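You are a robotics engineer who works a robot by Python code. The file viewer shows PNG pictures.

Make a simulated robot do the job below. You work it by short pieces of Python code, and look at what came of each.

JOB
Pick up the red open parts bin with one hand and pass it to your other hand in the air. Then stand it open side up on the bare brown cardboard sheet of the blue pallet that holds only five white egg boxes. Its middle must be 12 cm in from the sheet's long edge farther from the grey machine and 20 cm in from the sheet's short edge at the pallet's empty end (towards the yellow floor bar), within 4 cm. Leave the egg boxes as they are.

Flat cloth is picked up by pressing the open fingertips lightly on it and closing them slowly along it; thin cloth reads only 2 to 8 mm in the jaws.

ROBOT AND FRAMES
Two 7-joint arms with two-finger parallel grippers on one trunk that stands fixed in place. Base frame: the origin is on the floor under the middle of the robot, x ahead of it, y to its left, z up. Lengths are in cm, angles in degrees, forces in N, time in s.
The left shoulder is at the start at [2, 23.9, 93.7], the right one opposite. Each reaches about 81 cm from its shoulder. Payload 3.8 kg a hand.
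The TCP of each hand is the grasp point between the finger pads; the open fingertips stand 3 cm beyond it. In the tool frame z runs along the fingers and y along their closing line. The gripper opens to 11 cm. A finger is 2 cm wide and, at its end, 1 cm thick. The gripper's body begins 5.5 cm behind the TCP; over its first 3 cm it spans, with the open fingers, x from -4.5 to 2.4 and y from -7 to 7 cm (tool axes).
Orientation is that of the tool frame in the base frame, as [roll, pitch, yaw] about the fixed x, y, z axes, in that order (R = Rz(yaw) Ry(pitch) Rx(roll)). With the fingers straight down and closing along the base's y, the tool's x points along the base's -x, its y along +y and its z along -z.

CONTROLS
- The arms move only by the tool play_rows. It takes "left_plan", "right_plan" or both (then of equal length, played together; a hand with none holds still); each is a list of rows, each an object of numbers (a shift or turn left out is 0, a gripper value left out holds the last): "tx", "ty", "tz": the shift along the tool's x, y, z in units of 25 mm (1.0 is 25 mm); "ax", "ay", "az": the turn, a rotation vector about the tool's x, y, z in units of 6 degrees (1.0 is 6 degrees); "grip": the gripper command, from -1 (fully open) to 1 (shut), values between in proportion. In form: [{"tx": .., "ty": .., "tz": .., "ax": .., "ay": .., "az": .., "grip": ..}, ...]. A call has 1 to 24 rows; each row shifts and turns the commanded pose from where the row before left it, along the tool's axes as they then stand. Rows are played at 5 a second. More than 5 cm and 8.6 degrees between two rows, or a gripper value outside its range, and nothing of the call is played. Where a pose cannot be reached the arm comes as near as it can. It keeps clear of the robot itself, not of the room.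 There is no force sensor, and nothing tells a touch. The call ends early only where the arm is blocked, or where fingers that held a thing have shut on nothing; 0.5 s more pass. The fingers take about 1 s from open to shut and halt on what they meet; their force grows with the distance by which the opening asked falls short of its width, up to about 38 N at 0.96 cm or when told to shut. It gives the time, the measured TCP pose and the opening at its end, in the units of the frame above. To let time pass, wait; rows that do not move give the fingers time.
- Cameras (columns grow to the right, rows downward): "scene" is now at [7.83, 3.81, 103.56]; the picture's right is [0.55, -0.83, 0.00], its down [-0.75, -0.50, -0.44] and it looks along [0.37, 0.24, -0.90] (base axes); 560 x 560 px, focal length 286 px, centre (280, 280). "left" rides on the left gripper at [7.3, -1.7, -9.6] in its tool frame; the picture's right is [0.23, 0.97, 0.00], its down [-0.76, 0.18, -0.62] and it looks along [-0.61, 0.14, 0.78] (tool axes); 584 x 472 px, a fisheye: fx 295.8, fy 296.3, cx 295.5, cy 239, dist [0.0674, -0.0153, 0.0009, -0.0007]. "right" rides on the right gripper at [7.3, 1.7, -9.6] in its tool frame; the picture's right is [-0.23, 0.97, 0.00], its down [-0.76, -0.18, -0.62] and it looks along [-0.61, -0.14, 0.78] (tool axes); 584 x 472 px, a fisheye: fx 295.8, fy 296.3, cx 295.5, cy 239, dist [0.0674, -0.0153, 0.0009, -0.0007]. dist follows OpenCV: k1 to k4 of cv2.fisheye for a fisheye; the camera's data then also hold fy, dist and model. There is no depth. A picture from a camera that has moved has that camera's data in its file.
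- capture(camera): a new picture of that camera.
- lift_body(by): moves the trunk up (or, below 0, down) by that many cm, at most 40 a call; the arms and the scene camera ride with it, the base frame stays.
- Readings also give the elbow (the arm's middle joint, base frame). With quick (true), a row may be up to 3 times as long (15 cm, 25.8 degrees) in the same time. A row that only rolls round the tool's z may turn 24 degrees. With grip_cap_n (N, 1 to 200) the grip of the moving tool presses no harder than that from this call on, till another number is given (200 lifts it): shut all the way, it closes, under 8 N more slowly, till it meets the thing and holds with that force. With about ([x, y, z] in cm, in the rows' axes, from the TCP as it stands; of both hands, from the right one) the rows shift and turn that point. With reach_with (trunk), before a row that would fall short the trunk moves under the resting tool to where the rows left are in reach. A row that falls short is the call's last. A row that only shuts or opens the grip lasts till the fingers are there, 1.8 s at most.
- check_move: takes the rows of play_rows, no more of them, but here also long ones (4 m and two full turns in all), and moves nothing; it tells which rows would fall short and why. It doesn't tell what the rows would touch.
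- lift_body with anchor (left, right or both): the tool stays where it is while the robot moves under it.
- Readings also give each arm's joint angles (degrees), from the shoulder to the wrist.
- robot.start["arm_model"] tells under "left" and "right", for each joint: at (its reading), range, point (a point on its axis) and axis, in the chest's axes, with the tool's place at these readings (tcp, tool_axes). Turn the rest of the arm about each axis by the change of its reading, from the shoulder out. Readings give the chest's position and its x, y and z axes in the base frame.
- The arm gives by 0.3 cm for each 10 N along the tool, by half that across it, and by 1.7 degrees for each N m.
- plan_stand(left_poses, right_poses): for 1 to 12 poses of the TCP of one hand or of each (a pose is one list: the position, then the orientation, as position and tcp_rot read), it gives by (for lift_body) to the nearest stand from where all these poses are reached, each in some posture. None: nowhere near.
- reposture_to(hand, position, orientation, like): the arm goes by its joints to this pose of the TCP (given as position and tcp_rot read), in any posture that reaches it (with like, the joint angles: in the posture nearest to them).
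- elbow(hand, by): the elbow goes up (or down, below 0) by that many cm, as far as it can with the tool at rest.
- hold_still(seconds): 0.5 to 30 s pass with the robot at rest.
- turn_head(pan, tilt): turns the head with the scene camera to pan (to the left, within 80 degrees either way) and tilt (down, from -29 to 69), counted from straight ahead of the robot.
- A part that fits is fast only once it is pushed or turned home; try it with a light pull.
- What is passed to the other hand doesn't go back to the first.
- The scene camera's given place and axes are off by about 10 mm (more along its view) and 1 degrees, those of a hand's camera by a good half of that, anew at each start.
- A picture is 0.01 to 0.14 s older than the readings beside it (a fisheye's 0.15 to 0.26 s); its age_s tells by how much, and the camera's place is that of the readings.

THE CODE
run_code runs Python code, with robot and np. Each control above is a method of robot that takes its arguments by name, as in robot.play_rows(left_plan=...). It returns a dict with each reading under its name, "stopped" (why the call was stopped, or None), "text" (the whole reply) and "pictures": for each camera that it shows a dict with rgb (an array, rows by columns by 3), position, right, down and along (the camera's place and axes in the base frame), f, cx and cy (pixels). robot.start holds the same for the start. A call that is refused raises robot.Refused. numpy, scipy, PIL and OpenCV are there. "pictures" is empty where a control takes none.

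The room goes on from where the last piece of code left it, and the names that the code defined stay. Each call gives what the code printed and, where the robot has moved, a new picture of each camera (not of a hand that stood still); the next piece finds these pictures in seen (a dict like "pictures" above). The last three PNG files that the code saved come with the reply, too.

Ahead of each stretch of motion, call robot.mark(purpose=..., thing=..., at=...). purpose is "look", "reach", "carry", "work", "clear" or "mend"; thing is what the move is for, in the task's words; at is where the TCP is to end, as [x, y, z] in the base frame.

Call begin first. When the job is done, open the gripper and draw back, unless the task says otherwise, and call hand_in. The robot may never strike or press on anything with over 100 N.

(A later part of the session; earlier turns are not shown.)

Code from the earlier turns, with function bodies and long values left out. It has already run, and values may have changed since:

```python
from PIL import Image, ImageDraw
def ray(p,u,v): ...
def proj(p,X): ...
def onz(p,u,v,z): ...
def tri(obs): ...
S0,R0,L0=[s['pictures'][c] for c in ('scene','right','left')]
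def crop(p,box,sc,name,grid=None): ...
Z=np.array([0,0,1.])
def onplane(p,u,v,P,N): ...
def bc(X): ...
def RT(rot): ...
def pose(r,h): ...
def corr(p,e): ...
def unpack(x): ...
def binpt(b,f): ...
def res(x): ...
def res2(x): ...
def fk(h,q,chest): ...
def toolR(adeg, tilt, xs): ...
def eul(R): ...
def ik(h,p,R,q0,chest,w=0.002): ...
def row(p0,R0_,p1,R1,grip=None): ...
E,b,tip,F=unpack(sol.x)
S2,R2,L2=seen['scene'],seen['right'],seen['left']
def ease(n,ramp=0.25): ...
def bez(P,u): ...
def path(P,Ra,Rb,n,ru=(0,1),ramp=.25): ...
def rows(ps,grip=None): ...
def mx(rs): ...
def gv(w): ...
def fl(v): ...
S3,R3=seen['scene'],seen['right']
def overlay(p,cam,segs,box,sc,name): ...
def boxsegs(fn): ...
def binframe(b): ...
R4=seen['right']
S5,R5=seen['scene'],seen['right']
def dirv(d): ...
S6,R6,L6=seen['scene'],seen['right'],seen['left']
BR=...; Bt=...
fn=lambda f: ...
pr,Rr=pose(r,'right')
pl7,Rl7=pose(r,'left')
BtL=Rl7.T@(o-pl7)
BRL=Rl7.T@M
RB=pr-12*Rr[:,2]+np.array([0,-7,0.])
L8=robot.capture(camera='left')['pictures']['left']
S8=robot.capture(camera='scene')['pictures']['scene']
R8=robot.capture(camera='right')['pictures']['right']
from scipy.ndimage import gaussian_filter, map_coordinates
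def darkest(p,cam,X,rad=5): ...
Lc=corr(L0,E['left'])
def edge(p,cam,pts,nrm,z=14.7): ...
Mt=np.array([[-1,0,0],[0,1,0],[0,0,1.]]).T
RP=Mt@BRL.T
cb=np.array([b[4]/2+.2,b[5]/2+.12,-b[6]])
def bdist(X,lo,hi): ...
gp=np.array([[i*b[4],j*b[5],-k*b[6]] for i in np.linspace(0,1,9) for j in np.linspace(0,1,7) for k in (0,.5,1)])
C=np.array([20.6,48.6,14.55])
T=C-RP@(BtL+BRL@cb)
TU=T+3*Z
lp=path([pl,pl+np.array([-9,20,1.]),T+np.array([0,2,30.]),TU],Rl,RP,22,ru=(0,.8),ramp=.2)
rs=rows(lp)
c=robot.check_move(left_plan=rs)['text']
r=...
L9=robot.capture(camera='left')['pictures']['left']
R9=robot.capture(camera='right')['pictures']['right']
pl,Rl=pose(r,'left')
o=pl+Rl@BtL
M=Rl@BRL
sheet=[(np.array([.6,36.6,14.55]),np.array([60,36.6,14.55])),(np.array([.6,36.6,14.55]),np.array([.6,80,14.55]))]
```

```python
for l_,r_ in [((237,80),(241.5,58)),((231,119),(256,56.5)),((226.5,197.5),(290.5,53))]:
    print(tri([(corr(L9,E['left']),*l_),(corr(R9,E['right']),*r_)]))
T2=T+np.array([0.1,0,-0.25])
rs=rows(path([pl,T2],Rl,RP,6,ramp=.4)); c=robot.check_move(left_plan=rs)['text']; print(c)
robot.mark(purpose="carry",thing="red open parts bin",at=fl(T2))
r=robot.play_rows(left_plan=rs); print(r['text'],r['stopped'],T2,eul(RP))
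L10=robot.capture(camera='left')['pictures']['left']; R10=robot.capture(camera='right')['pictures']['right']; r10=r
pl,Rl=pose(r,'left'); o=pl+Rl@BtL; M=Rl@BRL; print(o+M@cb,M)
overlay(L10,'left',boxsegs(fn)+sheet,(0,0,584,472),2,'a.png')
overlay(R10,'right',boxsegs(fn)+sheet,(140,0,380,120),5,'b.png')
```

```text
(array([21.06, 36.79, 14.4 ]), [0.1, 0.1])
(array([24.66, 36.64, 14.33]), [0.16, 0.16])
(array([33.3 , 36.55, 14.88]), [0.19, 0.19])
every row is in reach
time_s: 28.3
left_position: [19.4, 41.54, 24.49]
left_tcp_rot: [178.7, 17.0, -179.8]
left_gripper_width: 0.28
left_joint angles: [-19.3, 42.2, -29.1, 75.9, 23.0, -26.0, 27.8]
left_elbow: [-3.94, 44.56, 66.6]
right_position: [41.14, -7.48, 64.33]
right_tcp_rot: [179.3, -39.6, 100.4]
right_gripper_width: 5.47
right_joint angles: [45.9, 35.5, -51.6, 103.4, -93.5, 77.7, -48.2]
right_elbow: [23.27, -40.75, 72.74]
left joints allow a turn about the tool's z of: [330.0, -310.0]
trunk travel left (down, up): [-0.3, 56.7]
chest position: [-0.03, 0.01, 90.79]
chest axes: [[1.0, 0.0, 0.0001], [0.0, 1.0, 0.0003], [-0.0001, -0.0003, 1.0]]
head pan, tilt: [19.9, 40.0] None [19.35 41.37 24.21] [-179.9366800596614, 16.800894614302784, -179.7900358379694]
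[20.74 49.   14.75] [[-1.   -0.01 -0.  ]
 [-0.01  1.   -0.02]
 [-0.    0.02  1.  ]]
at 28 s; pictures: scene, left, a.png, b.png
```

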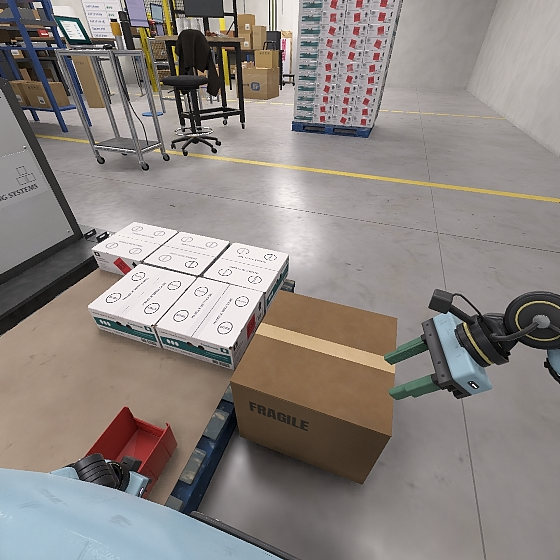

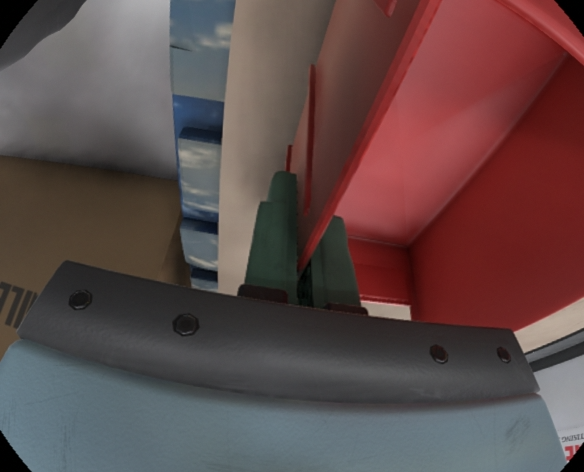

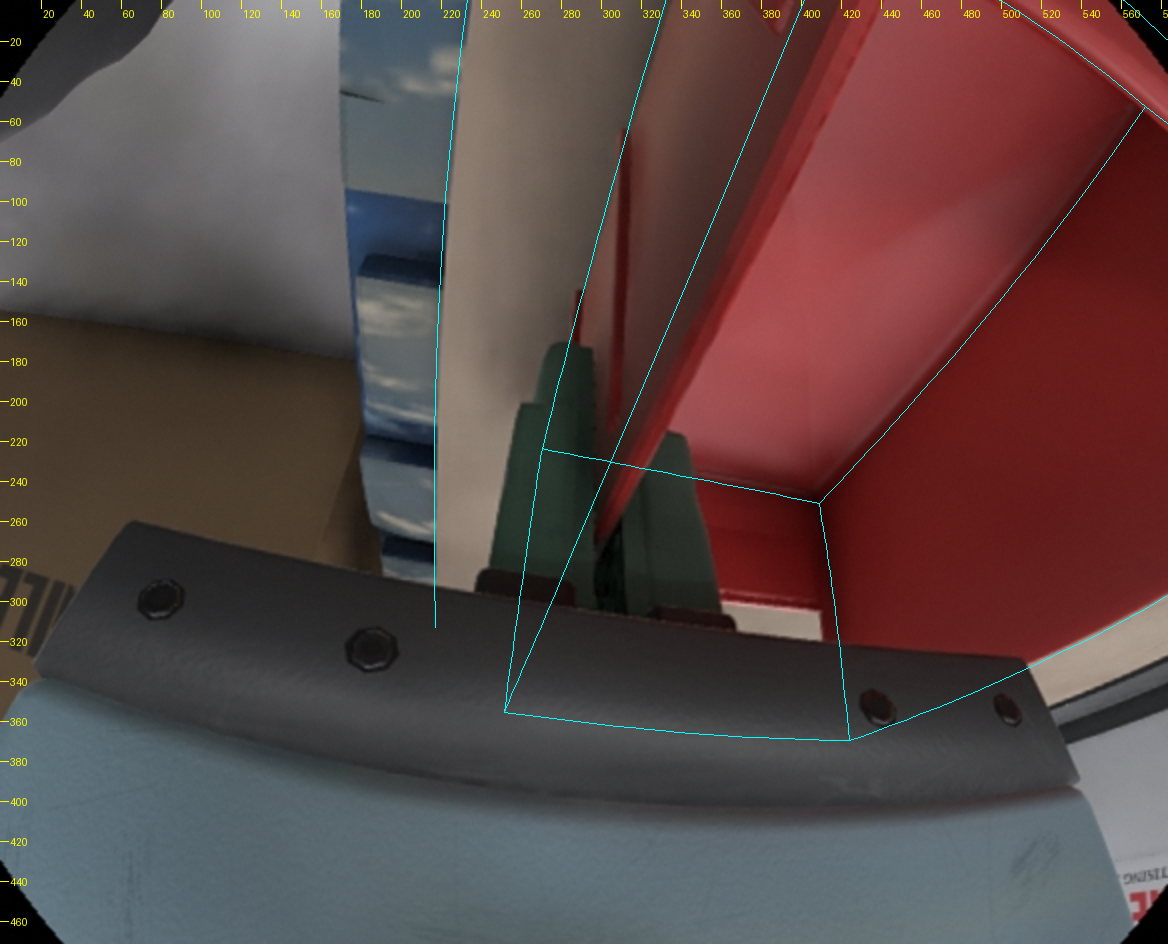

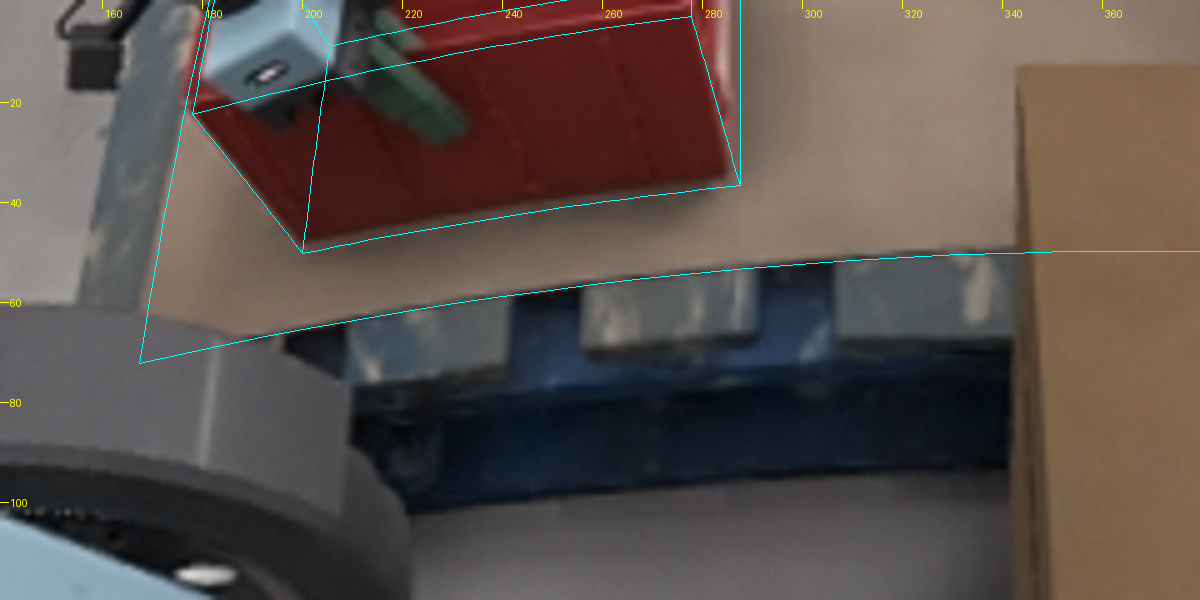

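```python
LB=pl+np.array([-3.5,0.5,21.])
RV=toolR(180,-4,1)
g=[gv(5)]*4+list(np.linspace(gv(5),-1,7)[1:])
rs=[{'grip':gv(5)}]+rows(path([pl,pl-10*Rl[:,2],LB],Rl,RV,10,ru=(.3,1)),g)
c=robot.check_move(left_plan=rs)['text']; print(c,mx(rs[1:]))
if c.startswith('every'):
    robot.mark(purpose="clear",thing="red open parts bin",at=fl(LB))
    r=robot.play_rows(left_plan=rs); print(r['text'],r['stopped'])
L11=robot.capture(camera='left')['pictures']['left']; R11=robot.capture(camera='right')['pictures']['right']; S11=robot.capture(camera='scene')['pictures']['scene']
o=np.array([20.6+cb[0],48.6-cb[1],14.55+b[6]]); M=Mt
overlay(L11,'left',boxsegs(fn)+sheet,(0,0,584,472),2,'a.png')
overlay(R11,'right',boxsegs(fn)+sheet,(140,0,380,120),5,'b.png')
Image.fromarray(np.hstack([S2['rgb'][200:,:420],S11['rgb'][200:,:420]])).resize((1260,540)).save('c.png')
```

```text
every row is in reach (np.float64(2.643014119914672), np.float64(2.3107705605810924))
time_s: 31.5
left_position: [15.95, 42.71, 45.3]
left_tcp_rot: [-178.3, 3.7, -179.7]
left_gripper_width: 10.96
left_joint angles: [-58.4, 97.1, -10.5, 122.4, 33.7, -31.7, 68.4]
left_elbow: [6.54, 56.21, 89.96]
right_position: [41.14, -7.46, 64.35]
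right_tcp_rot: [179.3, -39.6, 100.5]
right_gripper_width: 5.47
right_joint angles: [46.0, 35.5, -51.6, 103.5, -93.5, 77.8, -48.0]
right_elbow: [23.05, -40.68, 72.88]
left joints allow a turn about the tool's z of: [260.0, -110.0]
trunk travel left (down, up): [-0.3, 56.7]
chest position: [-0.05, 0.1, 90.63]
chest axes: [[1.0, -0.0001, 0.0], [0.0001, 1.0, 0.0], [0.0, 0.0, 1.0]]
head pan, tilt: [19.9, 40.0] None
at 32 s; pictures: scene, left, a.png, b.png, c.png
```

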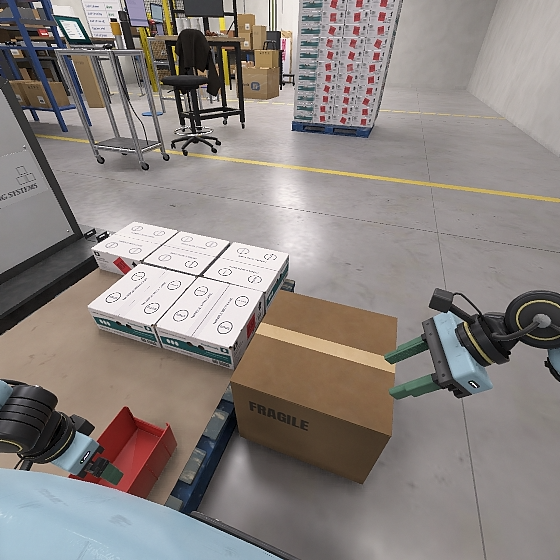

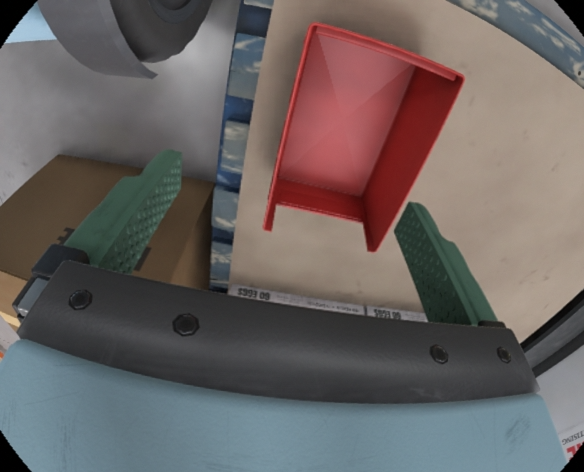

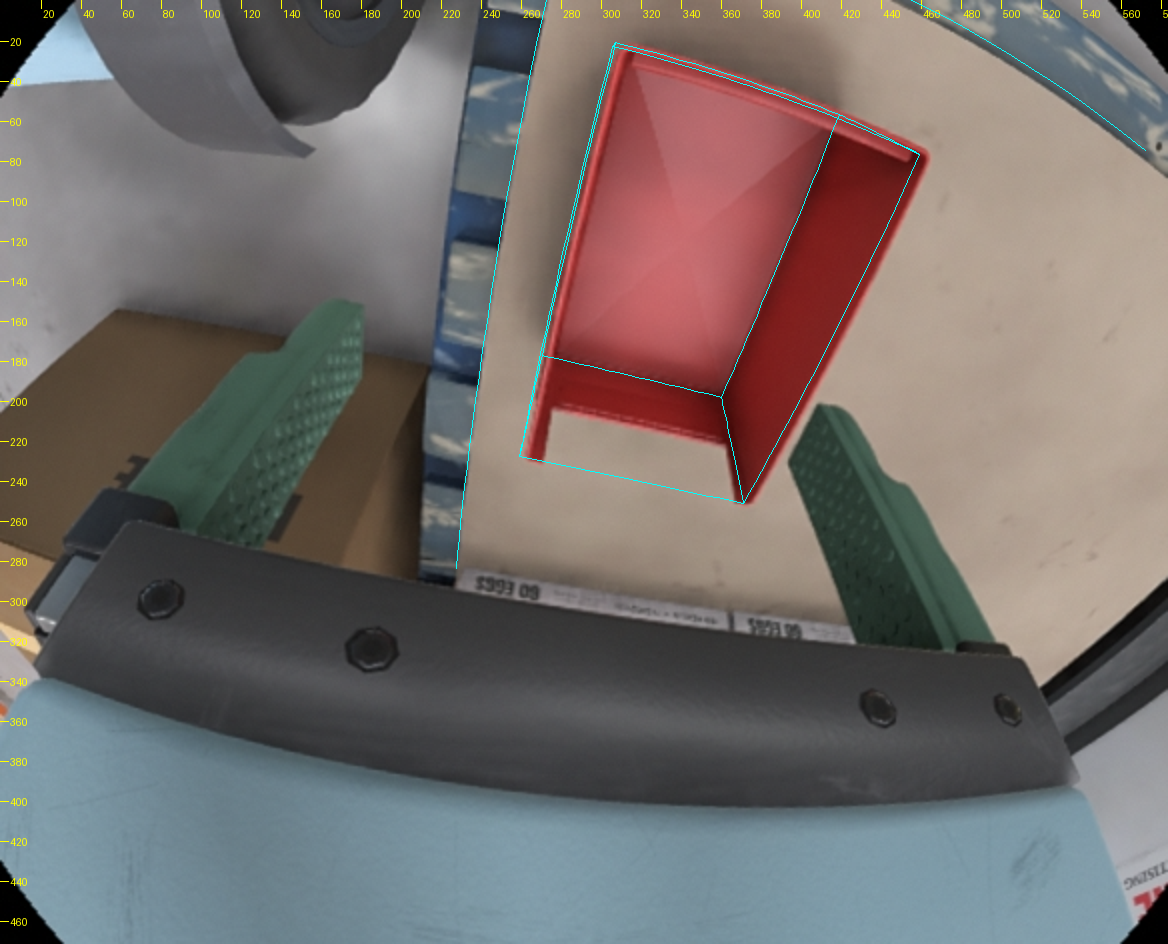

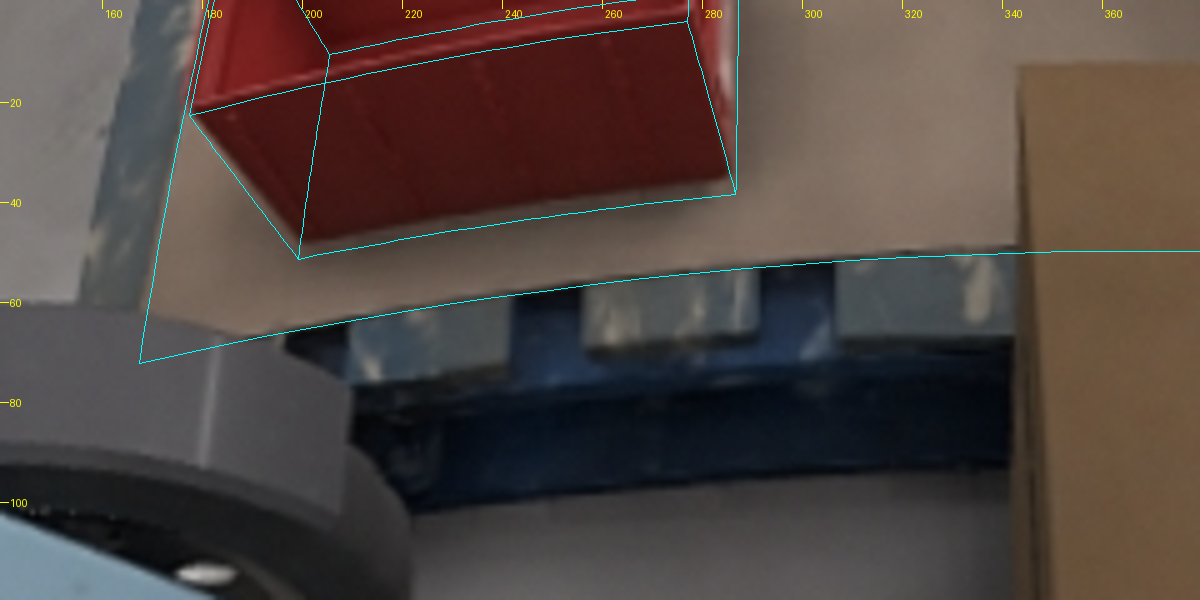

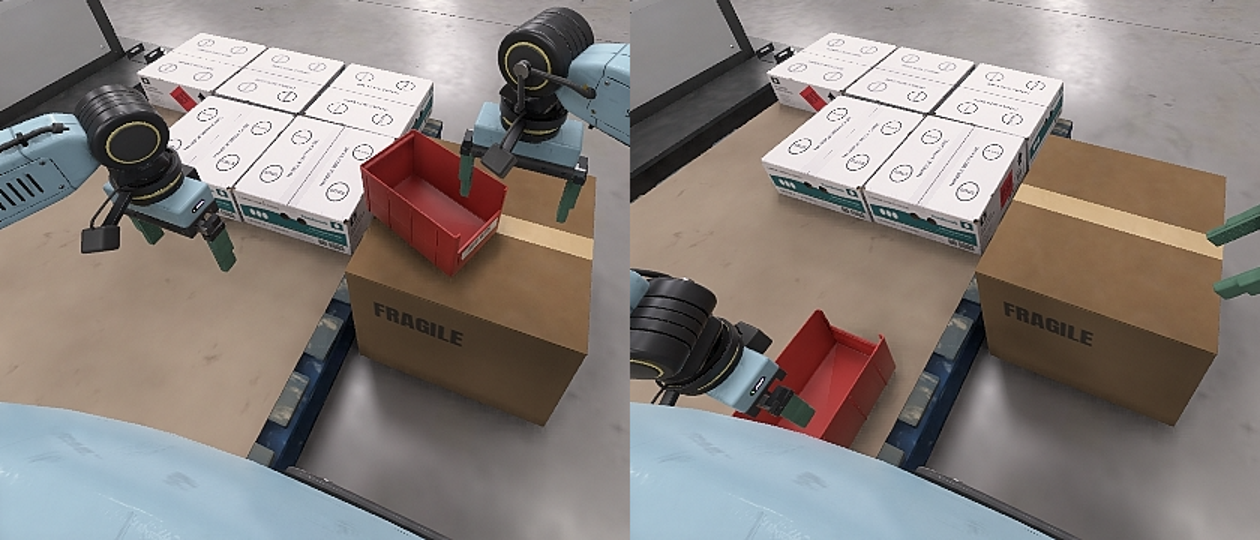

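```python
q=corr(L11,E['left'])
cs=np.array([onz(q,*uv,26.7) for uv in [(310,22),(465,76),(373,252),(262.5,229)]]); mid=cs.mean(0)
ly=edge(L11,'left',[(x,36.7) for x in (12,16,20,26,30)],(0,1),14.55)[:,1]; sx=edge(L11,'left',[(.6,y) for y in (66,70,74)],(1,0),14.55)[:,0]
print(cs,mid,ly,sx); print('from long edge',mid[1]-np.median(ly),'from short edge',mid[0]-np.median(sx))
```

```text
[[ 9.24 41.52 26.7 ]
 [ 9.11 56.27 26.7 ]
 [32.29 56.04 26.7 ]
 [32.33 41.61 26.7 ]] [20.74 48.86 26.7 ] [36.7  35.8  36.75 36.75 36.7 ] [1.2  1.25 1.25]
from long edge 12.159885172849705 from short edge 19.49247573154592
at 32 s; pictures: none, as the robot has not moved
```

Request:
hand_in()

```text
Handed in.
```

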